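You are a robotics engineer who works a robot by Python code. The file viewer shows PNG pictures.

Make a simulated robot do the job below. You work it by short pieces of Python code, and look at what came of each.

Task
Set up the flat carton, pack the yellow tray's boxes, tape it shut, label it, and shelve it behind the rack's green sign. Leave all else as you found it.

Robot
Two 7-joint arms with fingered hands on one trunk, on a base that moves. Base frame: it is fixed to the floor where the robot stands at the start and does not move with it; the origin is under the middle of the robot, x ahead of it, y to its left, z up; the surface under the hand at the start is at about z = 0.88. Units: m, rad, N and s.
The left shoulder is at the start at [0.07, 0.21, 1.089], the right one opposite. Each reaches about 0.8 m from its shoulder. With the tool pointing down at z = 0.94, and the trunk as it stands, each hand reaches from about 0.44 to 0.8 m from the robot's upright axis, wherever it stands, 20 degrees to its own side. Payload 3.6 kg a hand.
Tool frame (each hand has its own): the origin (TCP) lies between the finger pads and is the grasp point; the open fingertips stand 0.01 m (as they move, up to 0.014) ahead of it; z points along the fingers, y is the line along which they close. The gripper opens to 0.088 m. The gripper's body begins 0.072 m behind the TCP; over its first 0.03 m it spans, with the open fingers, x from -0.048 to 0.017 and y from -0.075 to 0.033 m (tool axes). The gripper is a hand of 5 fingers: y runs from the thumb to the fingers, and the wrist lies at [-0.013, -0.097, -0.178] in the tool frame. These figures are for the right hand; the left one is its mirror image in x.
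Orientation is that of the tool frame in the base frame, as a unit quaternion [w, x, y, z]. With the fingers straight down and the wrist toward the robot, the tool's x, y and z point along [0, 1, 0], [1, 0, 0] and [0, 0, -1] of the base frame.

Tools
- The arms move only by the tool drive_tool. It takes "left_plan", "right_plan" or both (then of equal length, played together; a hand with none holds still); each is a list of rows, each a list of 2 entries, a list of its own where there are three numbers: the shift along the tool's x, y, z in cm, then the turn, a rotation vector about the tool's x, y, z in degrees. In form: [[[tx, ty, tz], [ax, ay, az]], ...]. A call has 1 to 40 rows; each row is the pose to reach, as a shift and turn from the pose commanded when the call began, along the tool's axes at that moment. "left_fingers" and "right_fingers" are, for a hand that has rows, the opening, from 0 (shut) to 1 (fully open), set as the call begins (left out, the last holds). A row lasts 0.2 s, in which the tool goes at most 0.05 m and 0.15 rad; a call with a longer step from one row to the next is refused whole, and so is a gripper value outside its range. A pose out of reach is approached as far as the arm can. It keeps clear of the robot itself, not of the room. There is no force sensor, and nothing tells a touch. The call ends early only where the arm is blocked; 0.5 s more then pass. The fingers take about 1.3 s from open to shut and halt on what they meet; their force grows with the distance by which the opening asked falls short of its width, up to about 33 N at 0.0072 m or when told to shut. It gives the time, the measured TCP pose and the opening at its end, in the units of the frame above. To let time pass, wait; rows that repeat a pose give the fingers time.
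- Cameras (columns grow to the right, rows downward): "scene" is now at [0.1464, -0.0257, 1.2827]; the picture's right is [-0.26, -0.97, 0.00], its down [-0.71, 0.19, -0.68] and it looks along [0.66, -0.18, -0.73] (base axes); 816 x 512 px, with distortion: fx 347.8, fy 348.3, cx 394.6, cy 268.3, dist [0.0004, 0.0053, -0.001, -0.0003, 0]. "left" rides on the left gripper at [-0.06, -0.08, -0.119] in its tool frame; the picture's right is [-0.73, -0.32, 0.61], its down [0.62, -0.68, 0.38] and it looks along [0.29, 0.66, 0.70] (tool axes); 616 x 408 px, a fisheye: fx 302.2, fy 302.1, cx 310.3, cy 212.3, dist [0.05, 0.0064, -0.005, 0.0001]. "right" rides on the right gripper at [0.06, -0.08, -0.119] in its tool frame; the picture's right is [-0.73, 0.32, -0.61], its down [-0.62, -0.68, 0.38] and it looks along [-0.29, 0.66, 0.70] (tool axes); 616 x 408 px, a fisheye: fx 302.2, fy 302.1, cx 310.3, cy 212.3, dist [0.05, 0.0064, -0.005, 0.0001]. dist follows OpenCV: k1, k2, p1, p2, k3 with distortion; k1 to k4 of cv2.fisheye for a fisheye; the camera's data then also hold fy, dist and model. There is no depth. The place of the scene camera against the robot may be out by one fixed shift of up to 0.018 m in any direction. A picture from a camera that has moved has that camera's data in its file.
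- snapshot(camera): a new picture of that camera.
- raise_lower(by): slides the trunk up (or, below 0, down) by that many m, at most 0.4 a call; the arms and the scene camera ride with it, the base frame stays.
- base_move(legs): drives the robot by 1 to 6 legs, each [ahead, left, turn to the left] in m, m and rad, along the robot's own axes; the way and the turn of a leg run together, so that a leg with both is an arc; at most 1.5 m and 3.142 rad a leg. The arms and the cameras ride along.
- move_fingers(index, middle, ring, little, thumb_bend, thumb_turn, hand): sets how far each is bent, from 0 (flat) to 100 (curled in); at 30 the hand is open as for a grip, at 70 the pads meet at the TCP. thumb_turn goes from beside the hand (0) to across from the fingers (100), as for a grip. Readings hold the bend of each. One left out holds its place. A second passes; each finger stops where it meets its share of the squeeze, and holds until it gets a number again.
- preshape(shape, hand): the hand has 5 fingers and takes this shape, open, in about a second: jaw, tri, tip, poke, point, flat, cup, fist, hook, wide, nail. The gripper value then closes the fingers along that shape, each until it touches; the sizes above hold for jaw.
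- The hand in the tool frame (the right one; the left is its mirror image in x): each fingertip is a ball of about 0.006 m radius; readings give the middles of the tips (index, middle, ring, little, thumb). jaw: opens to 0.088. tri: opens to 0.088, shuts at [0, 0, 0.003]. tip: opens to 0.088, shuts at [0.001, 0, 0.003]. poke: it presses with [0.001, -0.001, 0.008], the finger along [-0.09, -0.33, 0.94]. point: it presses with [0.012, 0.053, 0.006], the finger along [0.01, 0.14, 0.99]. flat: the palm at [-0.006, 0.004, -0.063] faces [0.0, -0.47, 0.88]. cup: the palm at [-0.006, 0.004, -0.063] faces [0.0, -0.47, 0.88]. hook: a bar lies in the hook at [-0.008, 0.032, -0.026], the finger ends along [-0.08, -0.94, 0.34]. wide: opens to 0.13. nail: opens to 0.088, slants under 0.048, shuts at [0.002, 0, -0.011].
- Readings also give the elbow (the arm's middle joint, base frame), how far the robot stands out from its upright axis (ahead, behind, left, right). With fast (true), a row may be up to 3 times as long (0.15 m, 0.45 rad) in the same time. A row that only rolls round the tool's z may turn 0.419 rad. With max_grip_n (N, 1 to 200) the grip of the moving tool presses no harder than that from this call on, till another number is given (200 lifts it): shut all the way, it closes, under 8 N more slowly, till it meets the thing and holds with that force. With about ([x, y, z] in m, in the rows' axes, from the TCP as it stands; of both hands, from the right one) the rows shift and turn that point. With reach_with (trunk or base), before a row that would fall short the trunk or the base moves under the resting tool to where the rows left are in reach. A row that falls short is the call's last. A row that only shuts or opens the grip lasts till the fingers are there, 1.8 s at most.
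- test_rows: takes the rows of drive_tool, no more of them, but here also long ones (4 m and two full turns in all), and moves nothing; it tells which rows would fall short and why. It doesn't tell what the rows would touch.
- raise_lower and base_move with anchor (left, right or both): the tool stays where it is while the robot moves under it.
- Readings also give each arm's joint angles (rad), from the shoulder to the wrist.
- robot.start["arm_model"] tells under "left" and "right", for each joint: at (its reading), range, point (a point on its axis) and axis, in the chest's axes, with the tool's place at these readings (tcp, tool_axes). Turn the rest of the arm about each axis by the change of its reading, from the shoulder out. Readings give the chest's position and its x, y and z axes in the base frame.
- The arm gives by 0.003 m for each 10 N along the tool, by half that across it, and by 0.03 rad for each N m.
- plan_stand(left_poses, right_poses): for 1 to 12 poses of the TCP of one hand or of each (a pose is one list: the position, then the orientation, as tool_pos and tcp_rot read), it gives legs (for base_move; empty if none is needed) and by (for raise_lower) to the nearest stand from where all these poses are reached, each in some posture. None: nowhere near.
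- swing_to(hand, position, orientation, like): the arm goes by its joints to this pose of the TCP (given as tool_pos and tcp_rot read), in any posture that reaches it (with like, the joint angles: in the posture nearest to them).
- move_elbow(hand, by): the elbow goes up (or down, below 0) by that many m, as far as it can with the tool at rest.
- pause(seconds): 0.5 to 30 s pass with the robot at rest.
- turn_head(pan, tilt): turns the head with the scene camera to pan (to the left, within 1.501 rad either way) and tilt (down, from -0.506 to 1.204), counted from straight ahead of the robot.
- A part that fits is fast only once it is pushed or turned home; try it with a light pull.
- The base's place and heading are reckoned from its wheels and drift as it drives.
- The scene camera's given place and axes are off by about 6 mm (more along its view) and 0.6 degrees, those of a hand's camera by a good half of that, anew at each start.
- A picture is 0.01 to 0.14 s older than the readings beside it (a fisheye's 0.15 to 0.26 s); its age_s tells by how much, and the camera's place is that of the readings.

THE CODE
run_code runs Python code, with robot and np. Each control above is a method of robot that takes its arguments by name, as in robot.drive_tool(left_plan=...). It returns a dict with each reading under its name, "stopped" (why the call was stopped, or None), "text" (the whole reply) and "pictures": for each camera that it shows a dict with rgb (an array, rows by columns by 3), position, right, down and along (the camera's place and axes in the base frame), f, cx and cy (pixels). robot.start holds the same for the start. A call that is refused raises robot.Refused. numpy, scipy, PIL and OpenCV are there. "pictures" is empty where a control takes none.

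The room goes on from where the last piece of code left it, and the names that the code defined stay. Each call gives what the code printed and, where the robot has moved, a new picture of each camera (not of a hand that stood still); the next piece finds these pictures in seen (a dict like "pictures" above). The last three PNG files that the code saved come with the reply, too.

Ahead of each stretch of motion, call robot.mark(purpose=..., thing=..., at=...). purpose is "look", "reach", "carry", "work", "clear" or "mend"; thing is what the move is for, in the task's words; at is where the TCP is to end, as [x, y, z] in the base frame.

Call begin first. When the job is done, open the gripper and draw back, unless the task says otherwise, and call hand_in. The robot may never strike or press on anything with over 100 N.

Request:
begin()

```text
The code runs in /workdir/runs/start0.
clock: 0.0
left_tool_pos: [0.5622, 0.0872, 1.0752]
left_tcp_rot: [-0.001, 0.707, 0.707, 0.0]
left_width: 0.0877
left_shape: jaw
left_bend: [30.0, 30.0, 30.0, 30.0, 30.0, 97.0]
left_fingertips: [[-0.0052, 0.0488, 0.0017], [0.009, 0.0498, 0.0037], [0.0225, 0.0502, 0.0007], [0.0359, 0.048, -0.0158], [0.0003, -0.0503, 0.0012]]
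left_joint angles: [2.028, 0.569, -1.651, 1.7, 1.388, -1.412, 1.152]
left_elbow: [0.3179, 0.3508, 1.2117]
right_tool_pos: [0.4993, -0.2729, 1.0355]
right_tcp_rot: [-0.001, 0.707, 0.707, -0.001]
right_width: 0.0876
right_shape: jaw
right_bend: [30.0, 30.0, 30.0, 30.0, 30.0, 97.0]
right_fingertips: [[0.004, 0.0487, 0.0026], [-0.0092, 0.0494, 0.0023], [-0.0232, 0.05, -0.0002], [-0.0354, 0.048, -0.0159], [0.0, -0.0502, 0.0012]]
right_joint angles: [-0.335, 2.229, 0.464, 2.051, 1.634, -0.873, 0.916]
right_elbow: [0.1604, -0.4452, 1.2696]
trunk travel left (down, up): [-0.625, 0.315]
robot x, y, heading: [-0.0013, -0.0014, -0.002]
stands out: [0.626, 0.267, 0.415, 0.525]
chest position: [0.0022, -0.0012, 1.0899]
chest axes: [[1.0, 0.0, -0.0027], [0.0, 1.0, 0.0006], [0.0027, -0.0006, 1.0]]
head pan, tilt: [-0.262, 0.815]
at 0 s; pictures: scene, right, left
```

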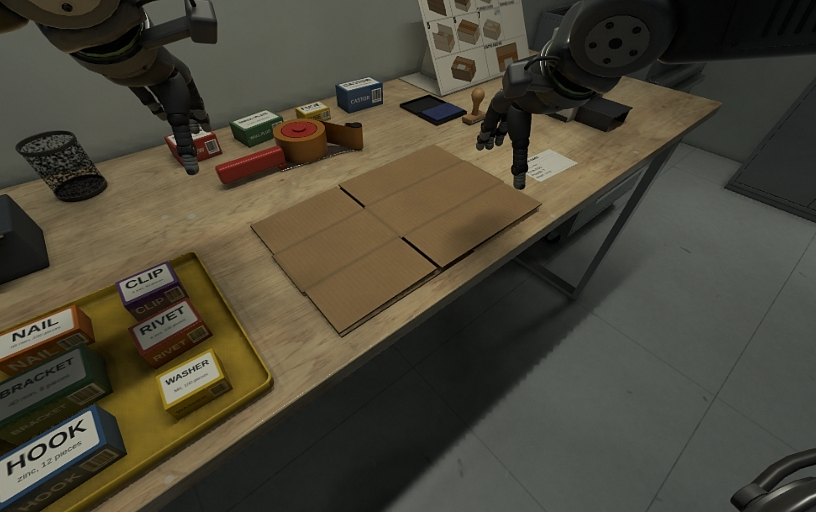

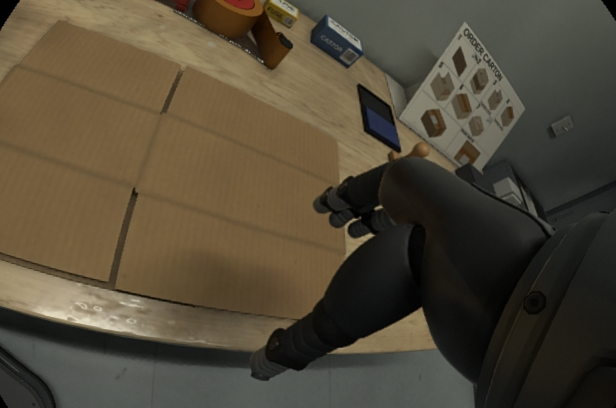

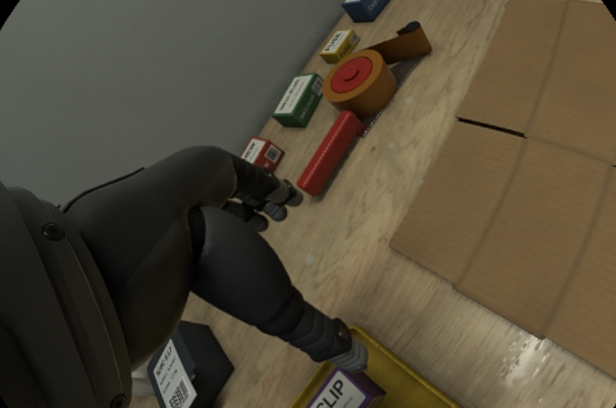

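```python
import cv2, json
from PIL import Image
print(robot.start.keys())
for k,v in robot.start.items():
    if k not in('pictures','text'): print(k, v)
for c,p in robot.start['pictures'].items():
    print(c,{k:v for k,v in p.items() if k!='rgb'})
def save(p,name,box=None,s=2):
    im=Image.fromarray(p['rgb'])
    if box: im=im.crop(box)
    im=im.resize((int(im.width*s),int(im.height*s)),Image.LANCZOS)
    im.save(name)
P=robot.start['pictures']
save(P['scene'],'a.png',None,2)
save(P['right'],'b.png',(380,0,560,200),6)
print([m for m in dir(robot) if not m.startswith('_')])
```

```text
dict_keys(['stopped', 'text', 'clock', 'left_tool_pos', 'left_tcp_rot', 'left_width', 'left_shape', 'left_bend', 'left_fingertips', 'left_joint angles', 'left_elbow', 'right_tool_pos', 'right_tcp_rot', 'right_width', 'right_shape', 'right_bend', 'right_fingertips', 'right_joint angles', 'right_elbow', 'trunk travel left (down, up)', 'robot x, y, heading', 'stands out', 'chest position', 'chest axes', 'head pan, tilt', 'pictures', 'arm_model'])
stopped None
clock 0.0
left_tool_pos [0.5622, 0.0872, 1.0752]
left_tcp_rot [-0.001, 0.707, 0.707, 0.0]
left_width 0.0877
left_shape jaw
left_bend [30.0, 30.0, 30.0, 30.0, 30.0, 97.0]
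left_fingertips [[-0.0052, 0.0488, 0.0017], [0.009, 0.0498, 0.0037], [0.0225, 0.0502, 0.0007], [0.0359, 0.048, -0.0158], [0.0003, -0.0503, 0.0012]]
left_joint angles [2.028, 0.569, -1.651, 1.7, 1.388, -1.412, 1.152]
left_elbow [0.3179, 0.3508, 1.2117]
right_tool_pos [0.4993, -0.2729, 1.0355]
right_tcp_rot [-0.001, 0.707, 0.707, -0.001]
right_width 0.0876
right_shape jaw
right_bend [30.0, 30.0, 30.0, 30.0, 30.0, 97.0]
right_fingertips [[0.004, 0.0487, 0.0026], [-0.0092, 0.0494, 0.0023], [-0.0232, 0.05, -0.0002], [-0.0354, 0.048, -0.0159], [0.0, -0.0502, 0.0012]]
right_joint angles [-0.335, 2.229, 0.464, 2.051, 1.634, -0.873, 0.916]
right_elbow [0.1604, -0.4452, 1.2696]
trunk travel left (down, up) [-0.625, 0.315]
robot x, y, heading [-0.0013, -0.0014, -0.002]
stands out [0.626, 0.267, 0.415, 0.525]
chest position [0.0022, -0.0012, 1.0899]
chest axes [[1.0, 0.0, -0.0027], [0.0, 1.0, 0.0006], [0.0027, -0.0006, 1.0]]
head pan, tilt [-0.262, 0.815]
arm_model {'left': {'at': [2.02842, 0.5688, -1.65073, 1.69995, 1.38666, -1.41249, 1.15209], 'range': [[-1.15192, 2.96706], [-0.40143, 2.56563], [-2.56563, 2.56563], [0.03491, 2.51327], [-2.86234, 2.86234], [-1.41372, 1.41372], [-3.00197, 3.00197]], 'point': [[0.0671, 0.143, 0.0002], [0.0671, 0.211, 0.0002], [0.1365, 0.2606, 0.0346], [0.3137, 0.3518, 0.1198], [0.3761, 0.2802, 0.1422], [0.4582, 0.1015, 0.1656], [0.4915, 0.1015, 0.1218]], 'axis': [[0.0, -1.0, 0.0006], [-0.4443, 0.0006, 0.8959], [-0.7548, -0.5389, -0.374], [0.4043, 0.0667, -0.9122], [-0.415, 0.9021, -0.118], [-0.7273, -0.4068, -0.5528], [-0.6053, 0.0004, 0.796]], 'slides': [False, False, False, False, False, False, False], 'tcp': [0.5559, 0.0888, -0.0118], 'tool_axes': [[0.0, 1.0, -0.0005], [1.0, 0.0, 0.0043], [0.0043, -0.0005, -1.0]]}, 'right': {'at': [-0.3358, 2.22931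, 0.46478, 2.05006, 1.63433, -0.87336, 0.91612], 'range': [[-1.15192, 2.96706], [-0.40143, 2.56563], [-2.56563, 2.56563], [0.03491, 2.51327], [-2.86234, 2.86234], [-1.41372, 1.41372], [-3.00197, 3.00197]], 'point': [[0.0671, -0.1417, 0.0004], [0.0671, -0.2096, 0.0005], [0.0855, -0.2824, 0.0537], [0.1564, -0.4441, 0.1792], [0.2453, -0.4042, 0.1734], [0.3959, -0.2838, 0.128], [0.4292, -0.2838, 0.0842]], 'axis': [[0.0, -1.0, 0.0006], [-0.945, 0.0002, 0.327], [0.2001, -0.7905, 0.5788], [-0.1924, 0.5475, 0.8144], [0.7602, 0.608, -0.2292], [0.6316, -0.6086, 0.4804], [0.6052, -0.0003, -0.7961]], 'slides': [False, False, False, False, False, False, False], 'tcp': [0.4935, -0.2713, -0.0494], 'tool_axes': [[-0.0002, 1.0, -0.0005], [1.0, 0.0002, 0.0043], [0.0043, -0.0005, -1.0]]}}
scene {'position': array([ 0.1464, -0.0257,  1.2827]), 'right': array([-2.587e-01, -9.660e-01,  1.000e-04]), 'down': array([-0.7052,  0.1888, -0.6834]), 'along': array([ 0.6602, -0.1768, -0.73  ]), 'f': 347.8, 'cx': 394.6, 'cy': 268.3, 'fy': 348.3, 'dist': array([ 0.0004,  0.0053, -0.001 , -0.0003,  0.    ]), 'model': 'radial', 'age_s': 0.13}
right {'position': array([ 0.4198, -0.2121,  1.1571]), 'right': array([ 0.325 , -0.726 ,  0.6061]), 'down': array([-0.6807, -0.6244, -0.3831]), 'along': array([ 0.6566, -0.288 , -0.6972]), 'f': 302.2, 'cx': 310.3, 'cy': 212.3, 'fy': 302.1, 'dist': array([ 0.05  ,  0.0064, -0.005 ,  0.0001]), 'model': 'fisheye', 'age_s': 0.236}
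left {'position': array([0.4826, 0.0293, 1.1931]), 'right': array([-0.3239, -0.7257, -0.607 ]), 'down': array([-0.6815,  0.6241, -0.3822]), 'along': array([ 0.6562,  0.2898, -0.6967]), 'f': 302.2, 'cx': 310.3, 'cy': 212.3, 'fy': 302.1, 'dist': array([ 0.05  ,  0.0064, -0.005 ,  0.0001]), 'model': 'fisheye', 'age_s': 0.209}
['Refused', 'start']
at 0 s; pictures: a.png, b.png
```

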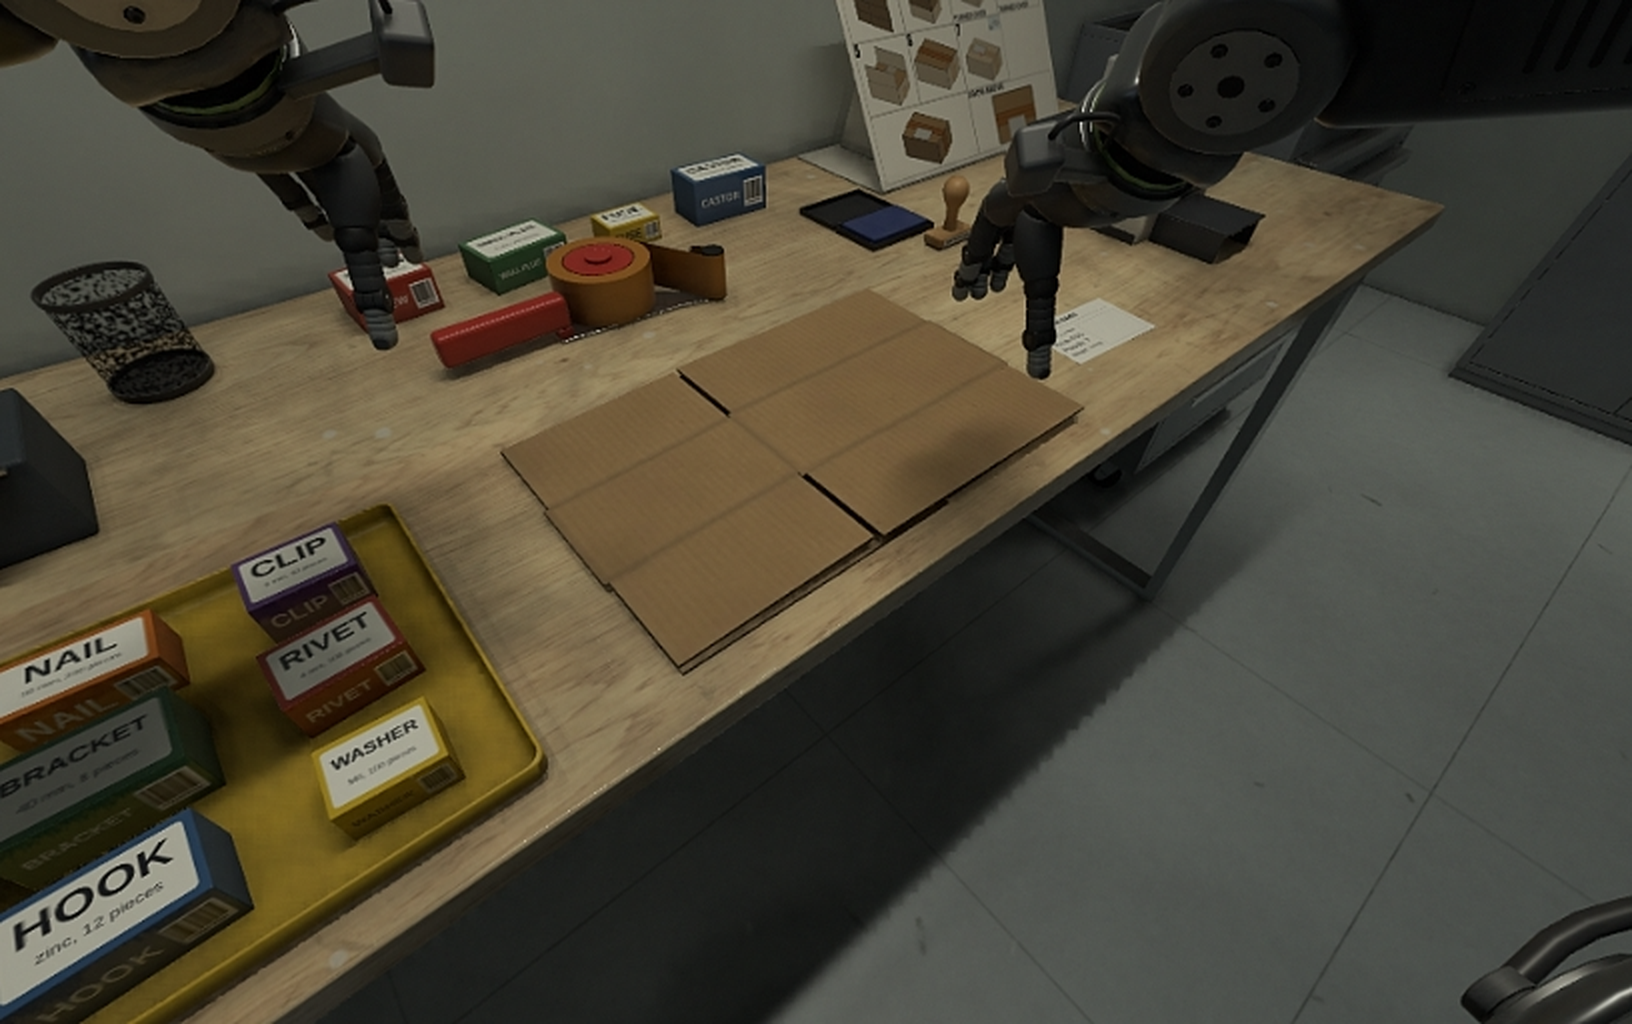

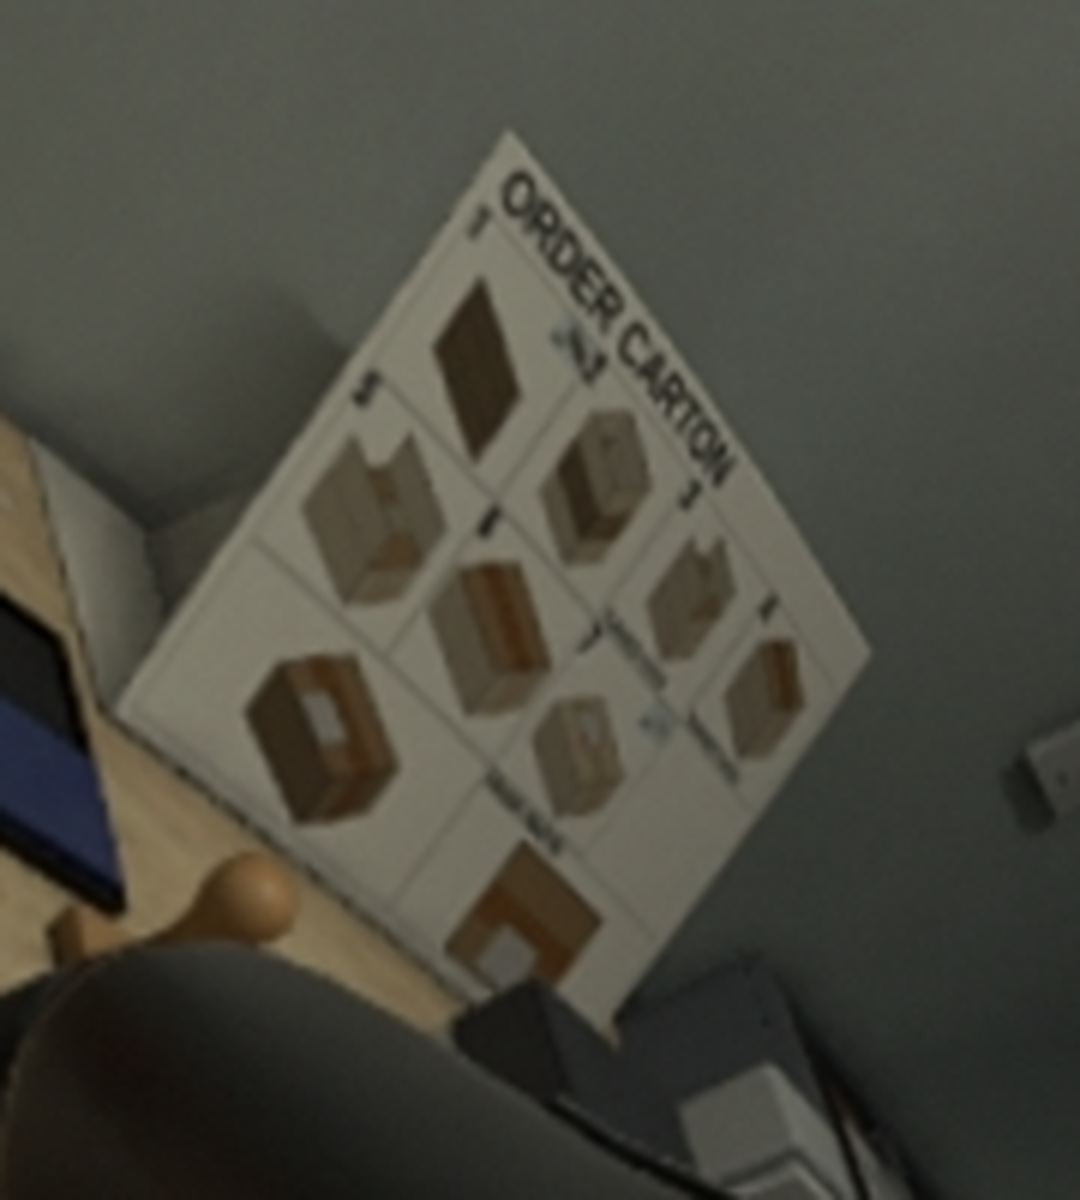

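```python
robot.mark(purpose="look", thing="instruction card, bench and rack", at=[0.4993,-0.2729,1.0355])
H={}
H['s0']=P['scene']
r=robot.turn_head(pan=-0.55,tilt=0.35); 
print(r['text'][:300], r['pictures'].keys())
H['card']=robot.snapshot(camera='scene')['pictures']['scene']
save(H['card'],'a.png',None,2)
r=robot.turn_head(pan=0.7,tilt=0.6); 
H['left']=robot.snapshot(camera='scene')['pictures']['scene']
save(H['left'],'b.png',None,2)
```

```text
clock: 1.3
left_tool_pos: [0.562, 0.087, 1.0751]
left_tcp_rot: [-0.001, 0.707, 0.707, 0.0]
left_width: 0.0877
left_shape: jaw
left_bend: [30.0, 30.0, 30.0, 30.0, 30.0, 97.0]
left_fingertips: [[-0.0052, 0.0488, 0.0017], [0.009, 0.0498, 0.0037], [0.0225, 0.0502, 0.0007], [0.0359, 0.048, -0.0158], [0.0 dict_keys([])
at 3 s; pictures: scene, a.png, b.png
```

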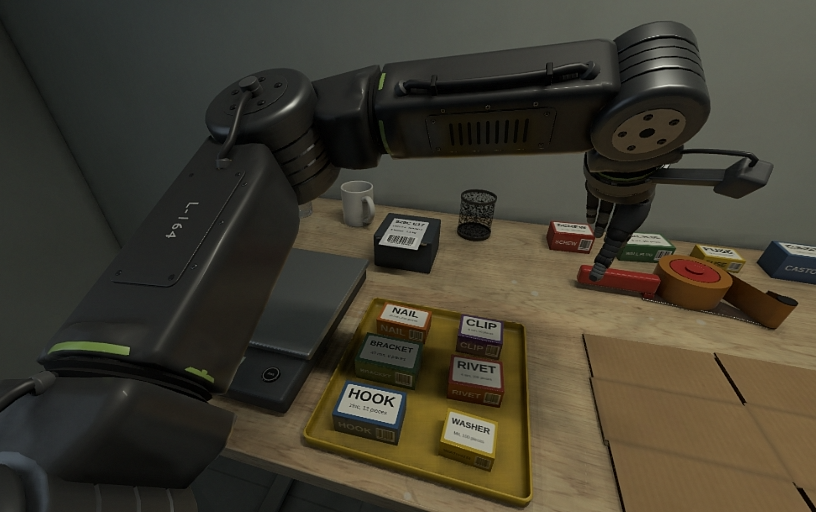

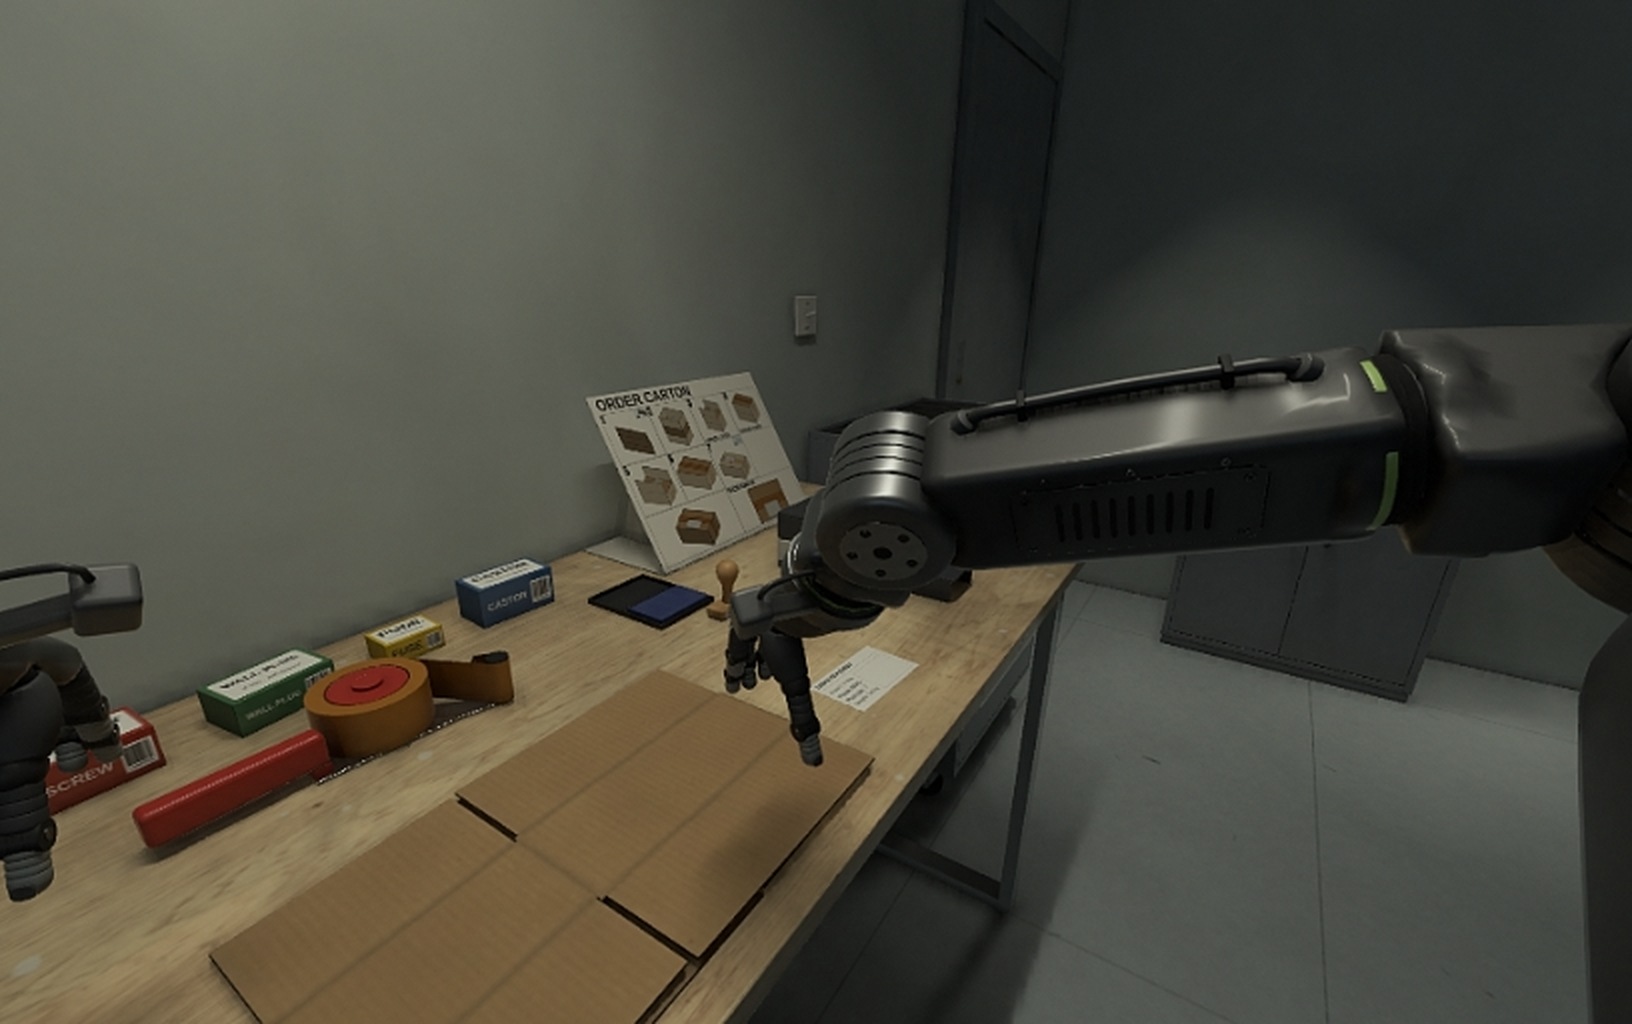

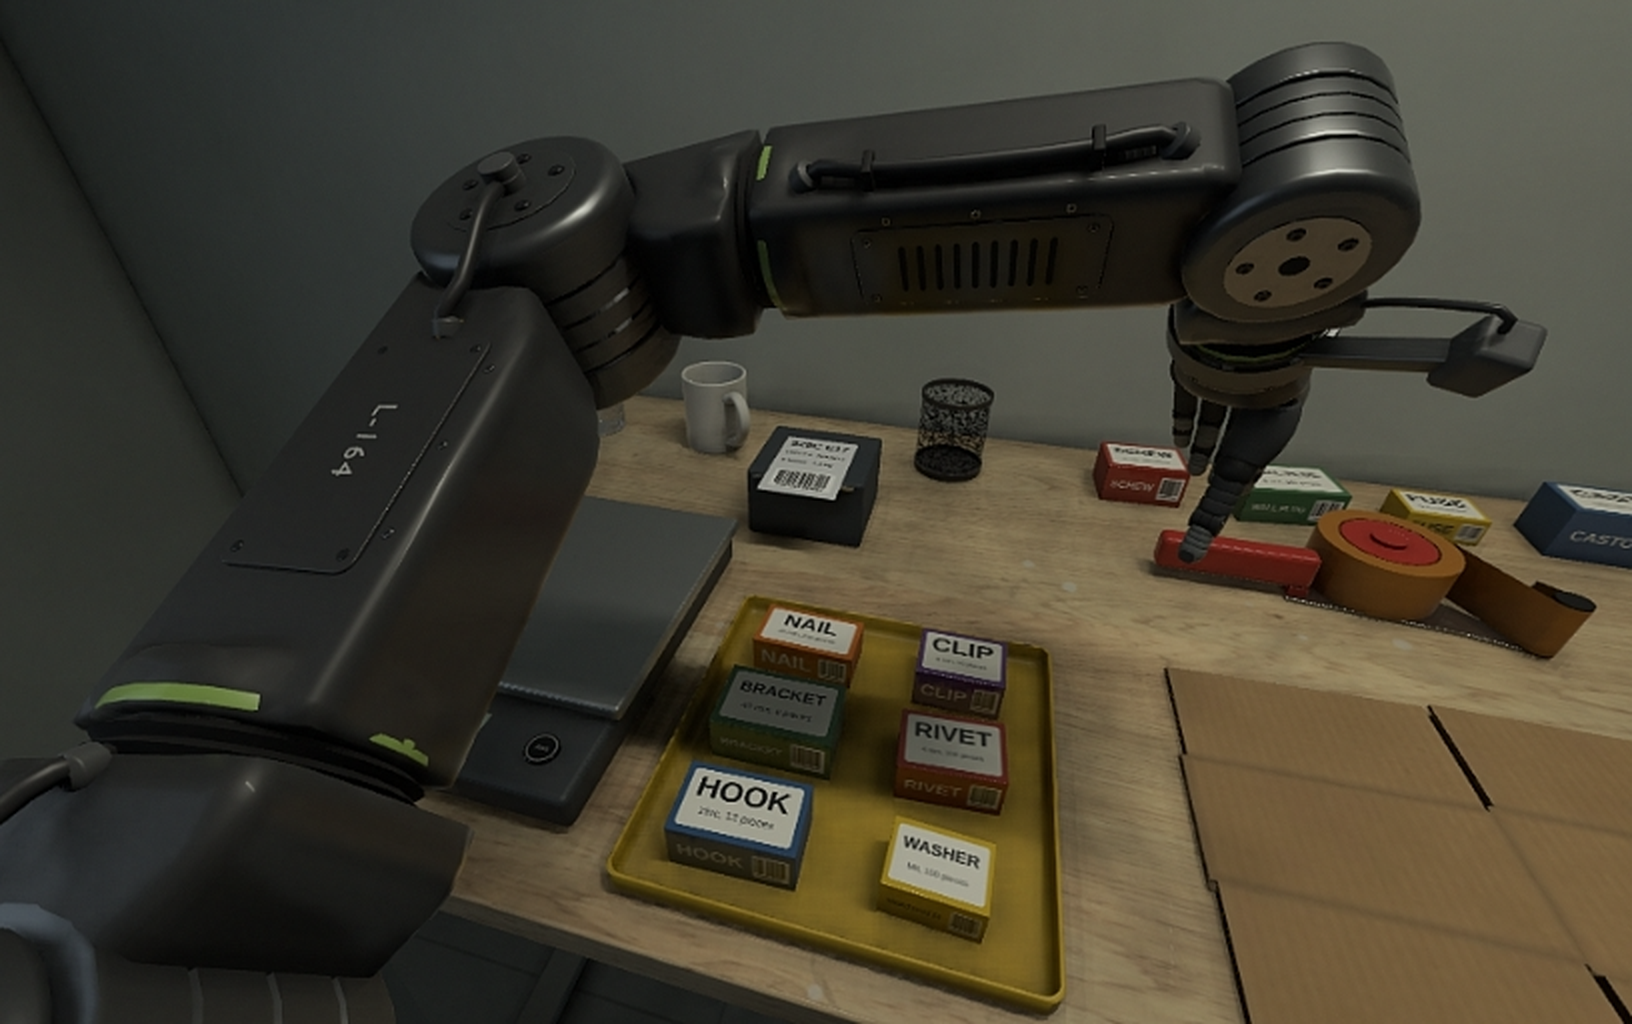

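```python
from scipy.spatial.transform import Rotation as Rot
np.set_printoptions(precision=4,suppress=True,linewidth=150)
def KD(p): return np.array([[p['f'],0,p['cx']],[0,p['fy'],p['cy']],[0,0,1.]]),np.array(p['dist'],float)
def Rc(p): return np.array([p['right'],p['down'],p['along']],float)
def ray(p,uv):
    K,D=KD(p); uv=np.array(uv,float).reshape(-1,1,2)
    if p['model']=='fisheye':
        x=(uv[:,0,0]-K[0,2])/K[0,0]; y=(uv[:,0,1]-K[1,2])/K[1,1]; td=np.hypot(x,y)+1e-12; th=td.copy()
        for _ in range(20): th=td/(1+D[0]*th**2+D[1]*th**4+D[2]*th**6+D[3]*th**8)
        d=np.stack([np.sin(th)*x/td,np.sin(th)*y/td,np.cos(th)],1)
    else:
        n=cv2.undistortPoints(uv,K,D).reshape(-1,2); d=np.c_[n,np.ones(len(n))]
    d=d@Rc(p); d/=np.linalg.norm(d,axis=1)[:,None]
    return d
def proj(p,X):
    X=np.array(X,float).reshape(-1,3); c=(X-p['position'])@Rc(p).T; K,D=KD(p)
    if p['model']=='fisheye':
        r=np.hypot(c[:,0],c[:,1])+1e-12; th=np.arctan2(r,c[:,2]); td=th*(1+D[0]*th**2+D[1]*th**4+D[2]*th**6+D[3]*th**8)
        uv=np.c_[K[0,0]*td*c[:,0]/r+K[0,2],K[1,1]*td*c[:,1]/r+K[1,2]]
        uv[th>1.6]=-1e4
    else:
        z=np.maximum(c[:,2],1e-3); x=c[:,0]/z;y=c[:,1]/z;r2=x*x+y*y
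        k=1+D[0]*r2+D[1]*r2**2+D[4]*r2**3
        xd=x*k+2*D[2]*x*y+D[3]*(r2+2*x*x); yd=y*k+D[2]*(r2+2*y*y)+2*D[3]*x*y
        uv=np.c_[K[0,0]*xd+K[0,2],K[1,1]*yd+K[1,2]]; uv[c[:,2]<0.01]=-1e4
    return uv
def onz(p,uv,z):
    d=ray(p,uv); t=(z-p['position'][2])/d[:,2]; return p['position']+d*t[:,None]
def onplane(p,uv,p0,n):
    d=ray(p,uv); t=((np.array(p0)-p['position'])@n)/(d@n); return p['position']+d*t[:,None]
def tri(obs):
    A=np.zeros((3,3));b=np.zeros(3)
    for p,uv in obs:
        d=ray(p,uv)[0];M=np.eye(3)-np.outer(d,d);A+=M;b+=M@p['position']
    X=np.linalg.solve(A,b)
    return X,[round(float(np.linalg.norm(np.cross(X-p['position'],ray(p,uv)[0]))),4) for p,uv in obs]
def warp(p,o,eu,ev,w,h,res=0.001):
    u,v=np.meshgrid(np.arange(int(w/res))*res,np.arange(int(h/res))*res)
    X=np.array(o)+u[...,None]*np.array(eu)+v[...,None]*np.array(ev)
    uv=proj(p,X.reshape(-1,3)).reshape(u.shape+(2,)).astype(np.float32)
    return cv2.remap(p['rgb'],uv[...,0],uv[...,1],cv2.INTER_CUBIC)
def gam(im,g=0.7): return (255*(im/255.)**g).astype(np.uint8)
def save(p,name,box=None,s=2,g=0.75):
    im=Image.fromarray(gam(p['rgb'],g))
    if box: im=im.crop(box)
    im=im.resize((int(im.width*s),int(im.height*s)),Image.LANCZOS)
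    im.save(name)
# table edge
e=onz(H['s0'],[(150,492),(350,364),(720,104)],0.88); print(e)
e2=onz(H['left'],[(220,452),(440,510)],0.88); print(e2)
d=e[2]-e[0]; print(np.degrees(np.arctan2(d[1],d[0])))
print('carton',onz(H['s0'],[(251,226),(340,186),(434,145),(541,204),(442,268),(341,334),(365,207),(402,237),(274,255),(304,293)],0.886))
# multi view
save(H['s0'],'a.png',(230,110,570,350),5)
save(P['right'],'b.png',(0,0,420,380),3.5)
save(P['left'],'c.png',(200,0,616,408),3.5)
```

```text
[[ 0.2807  0.1883  0.88  ]
 [ 0.3655 -0.0261  0.88  ]
 [ 0.8815 -1.1664  0.88  ]]
[[0.1699 0.3767 0.88  ]
 [0.2905 0.1359 0.88  ]]
-66.08431705650982
carton [[ 0.6688  0.0962  0.886 ]
 [ 0.7514 -0.0744  0.886 ]
 [ 0.8615 -0.3124  0.886 ]
 [ 0.5939 -0.4317  0.886 ]
 [ 0.4866 -0.1936  0.886 ]
 [ 0.4082 -0.0221  0.886 ]
 [ 0.6709 -0.1089  0.886 ]
 [ 0.5724 -0.1529  0.886 ]
 [ 0.584   0.0593  0.886 ]
 [ 0.4916  0.0192  0.886 ]]
at 3 s; pictures: a.png, b.png, c.png
```

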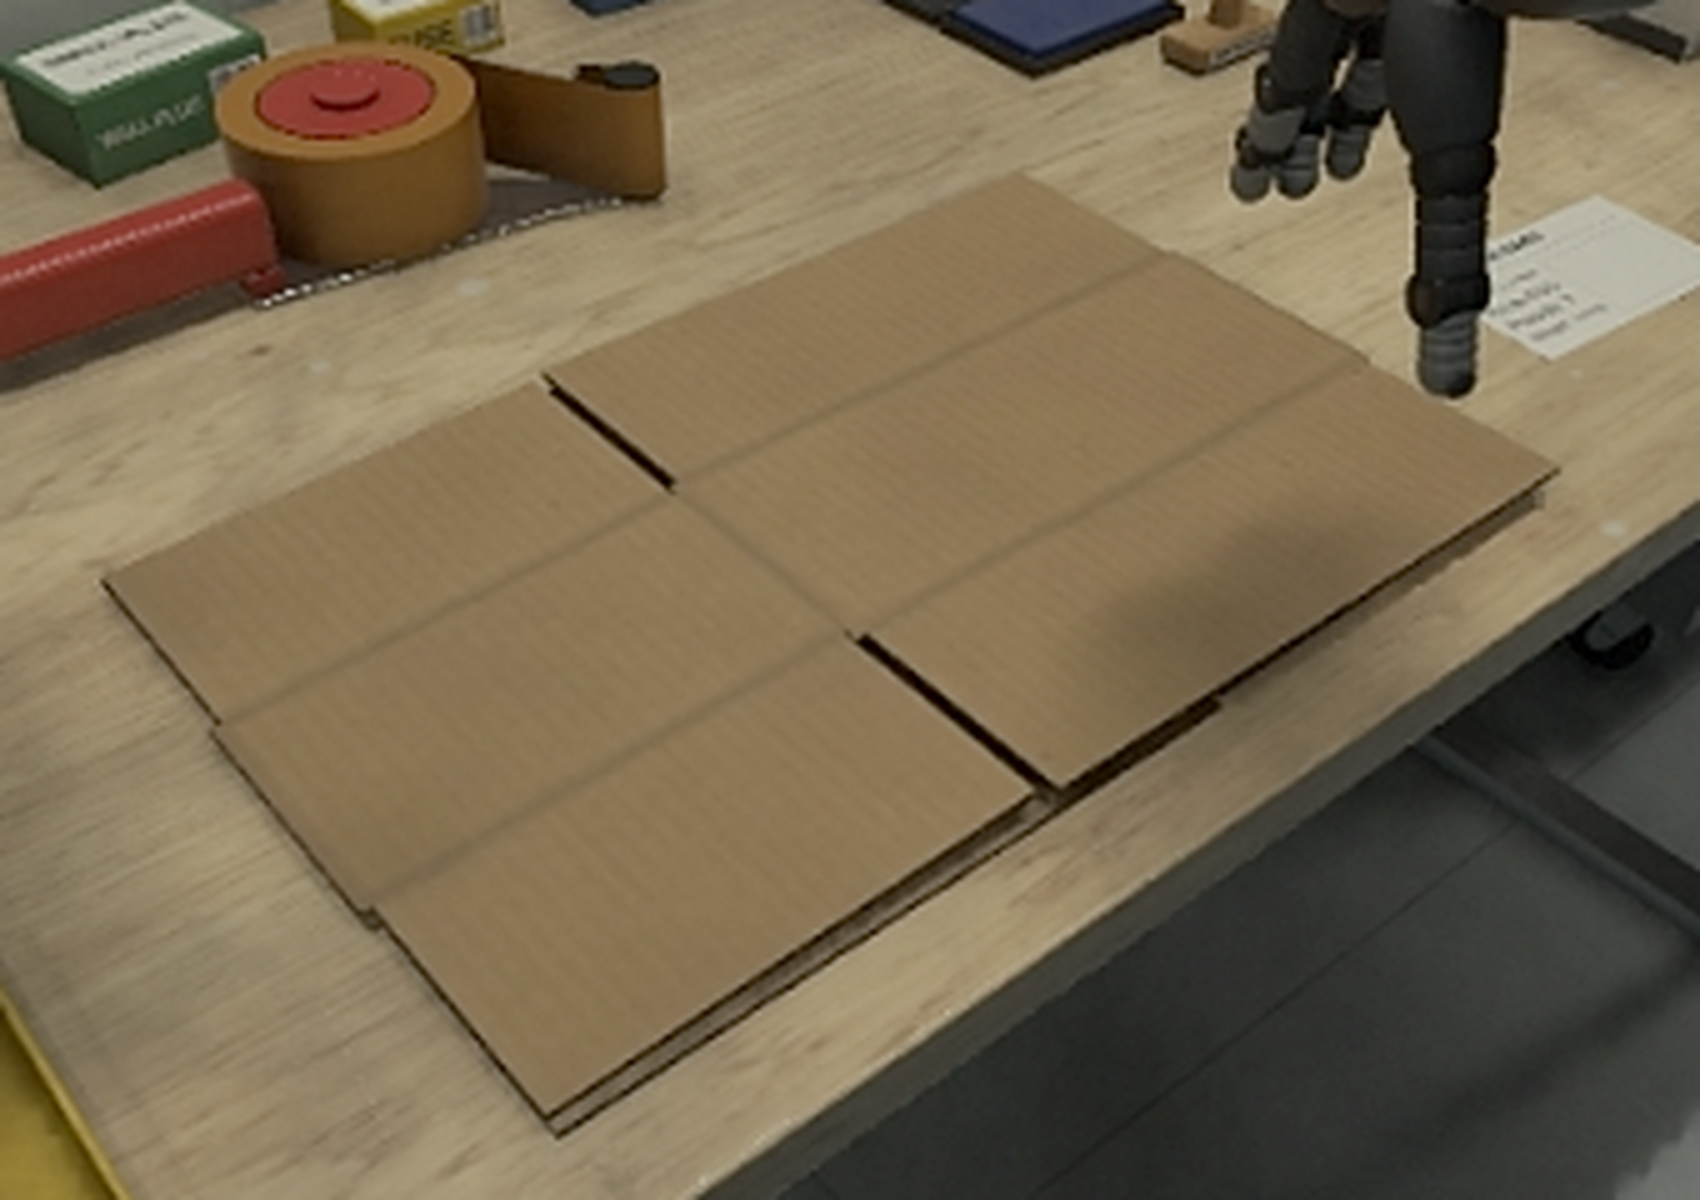

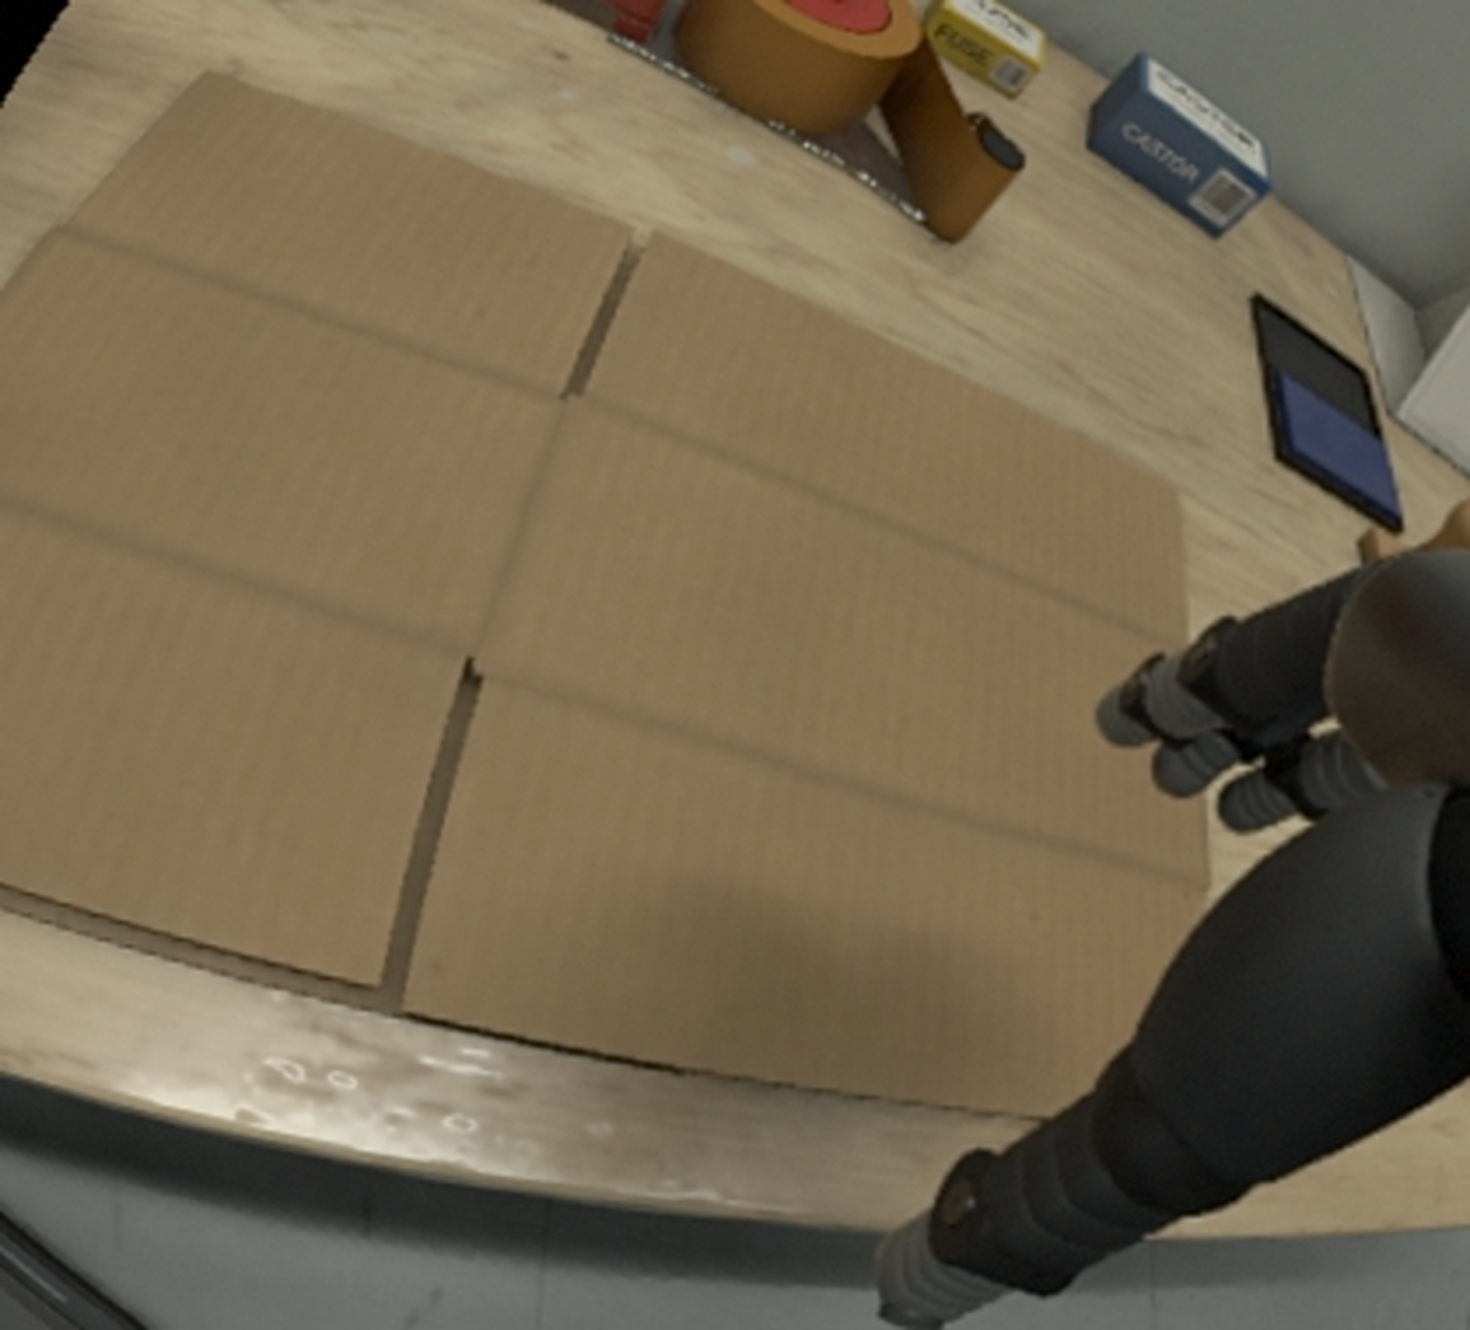

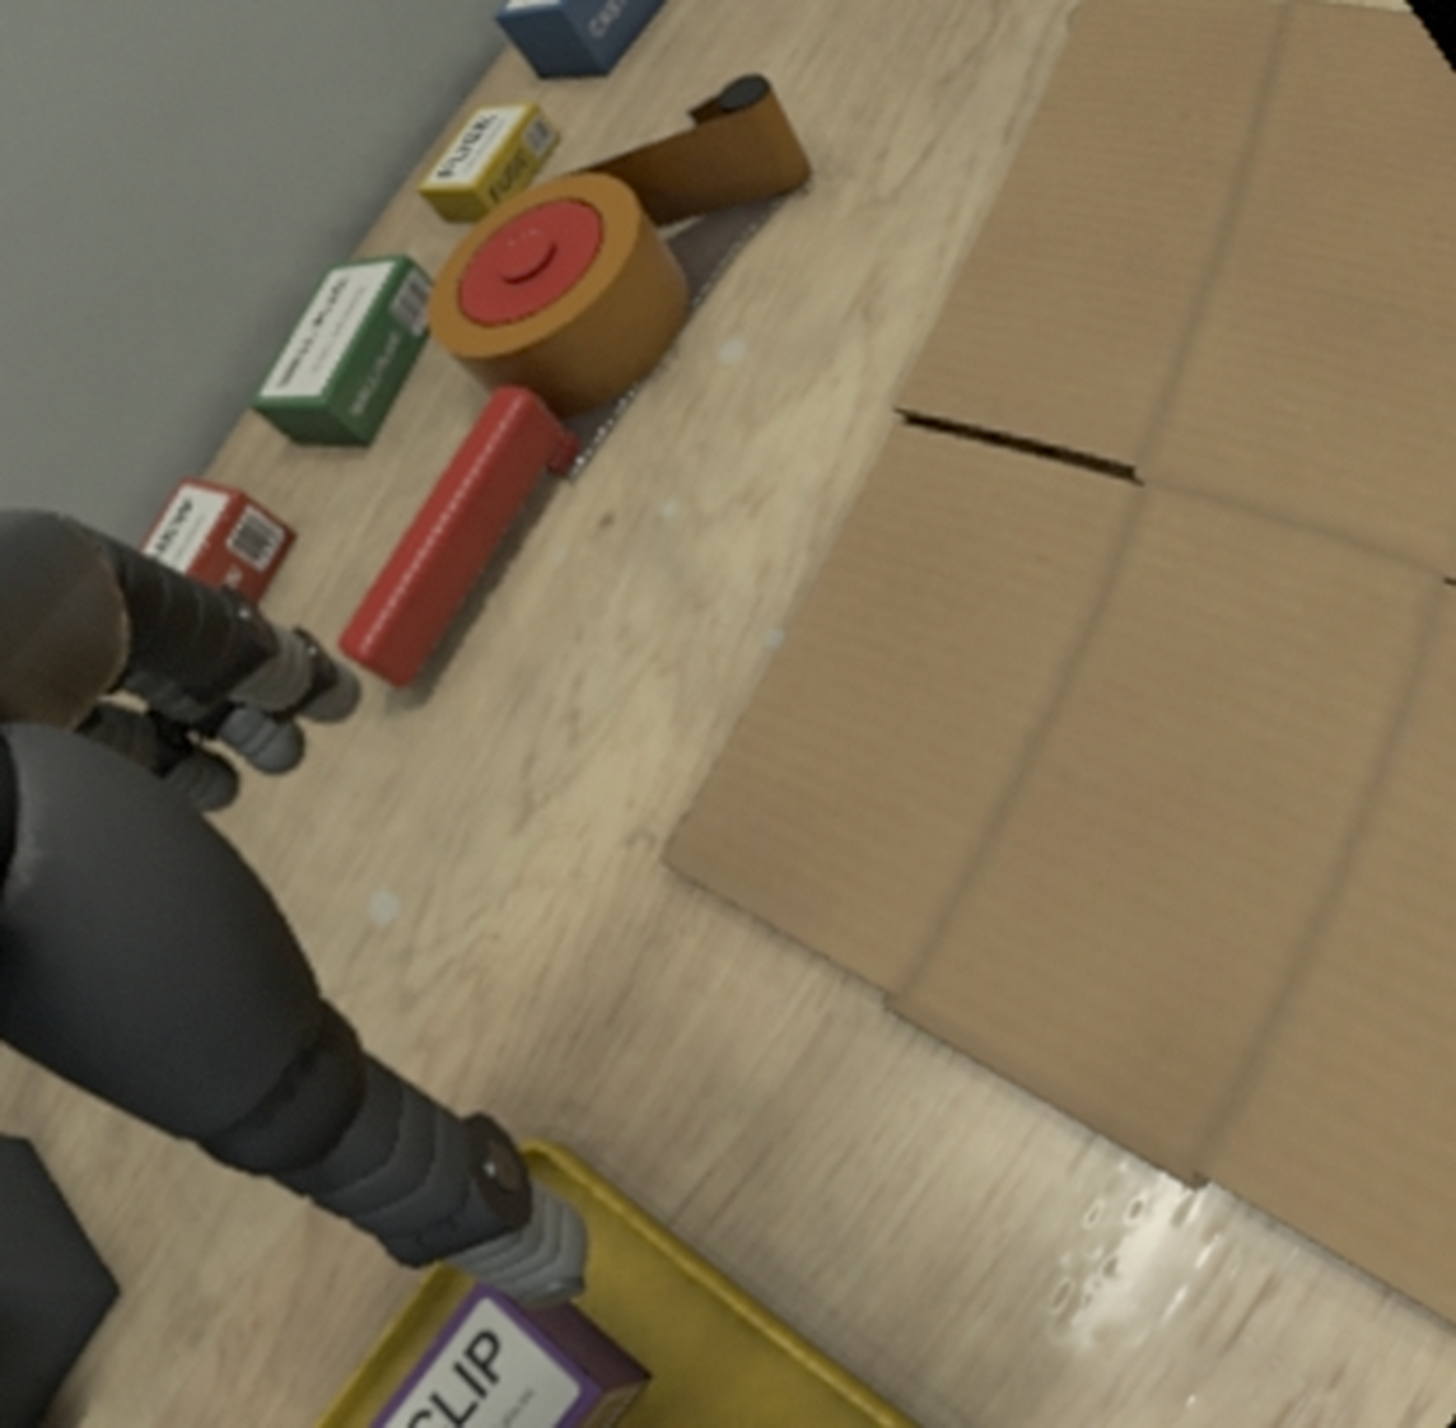

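```python
# card rectification from head picture
p=H['card']
src=np.float32([(293,198.5),(375,186),(408,255),(333,285.5)])
dst=np.float32([(0,0),(1200,0),(1200,900),(0,900)])
M=cv2.getPerspectiveTransform(src,dst)
Image.fromarray(gam(cv2.warpPerspective(p['rgb'],M,(1200,900),flags=cv2.INTER_LANCZOS4))).save('a.png')
save(H['s0'],'b.png',(400,0,560,130),9)
ang=np.radians(-66.1); eu=np.array([np.cos(ang),np.sin(ang),0]); ew=np.array([-np.sin(ang),np.cos(ang),0])
print(eu,ew)
o=np.array([0.3655,-0.0261,0.88])
ims=[warp(H[k],o-0.9*eu+0.8*ew,eu,-ew,2.3,0.9,0.0015) for k in('left','s0')]
Image.fromarray(gam(np.vstack(ims))).save('c.png')
# triangulate table-level features
obs={'cTL':[(H['s0'],(250.6,226)),(P['left'],(200+665/3.5,860/3.5)),(P['right'],(210/3.5,72/3.5))],
'slotFar':[(H['s0'],(230+672/5,110+490/5)),(P['left'],(200+1140/3.5,480/3.5)),(P['right'],(570/3.5,398/3.5))],
'spot':[(H['s0'],(230+470/5,110+287/5)),(P['left'],(200+732/3.5,352/3.5)),(P['right'],(740/3.5,155/3.5))]}
for k,v in obs.items(): print(k,tri(v),tri(v[1:]))
```

```text
[ 0.4051 -0.9143  0.    ] [0.9143 0.4051 0.    ]
cTL (array([0.6476, 0.0869, 0.8924]), [0.0098, 0.003, 0.0073]) (array([0.6482, 0.0857, 0.885 ]), [0.0018, 0.0018])
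slotFar (array([ 0.6402, -0.1087,  0.898 ]), [0.009, 0.0012, 0.008]) (array([ 0.642 , -0.1121,  0.8888]), [0.0017, 0.0017])
spot (array([ 0.8148, -0.0562,  0.8858]), [0.0088, 0.0022, 0.0067]) (array([ 0.8171, -0.0583,  0.8791]), [0.0016, 0.0016])
at 3 s; pictures: a.png, b.png, c.png
```

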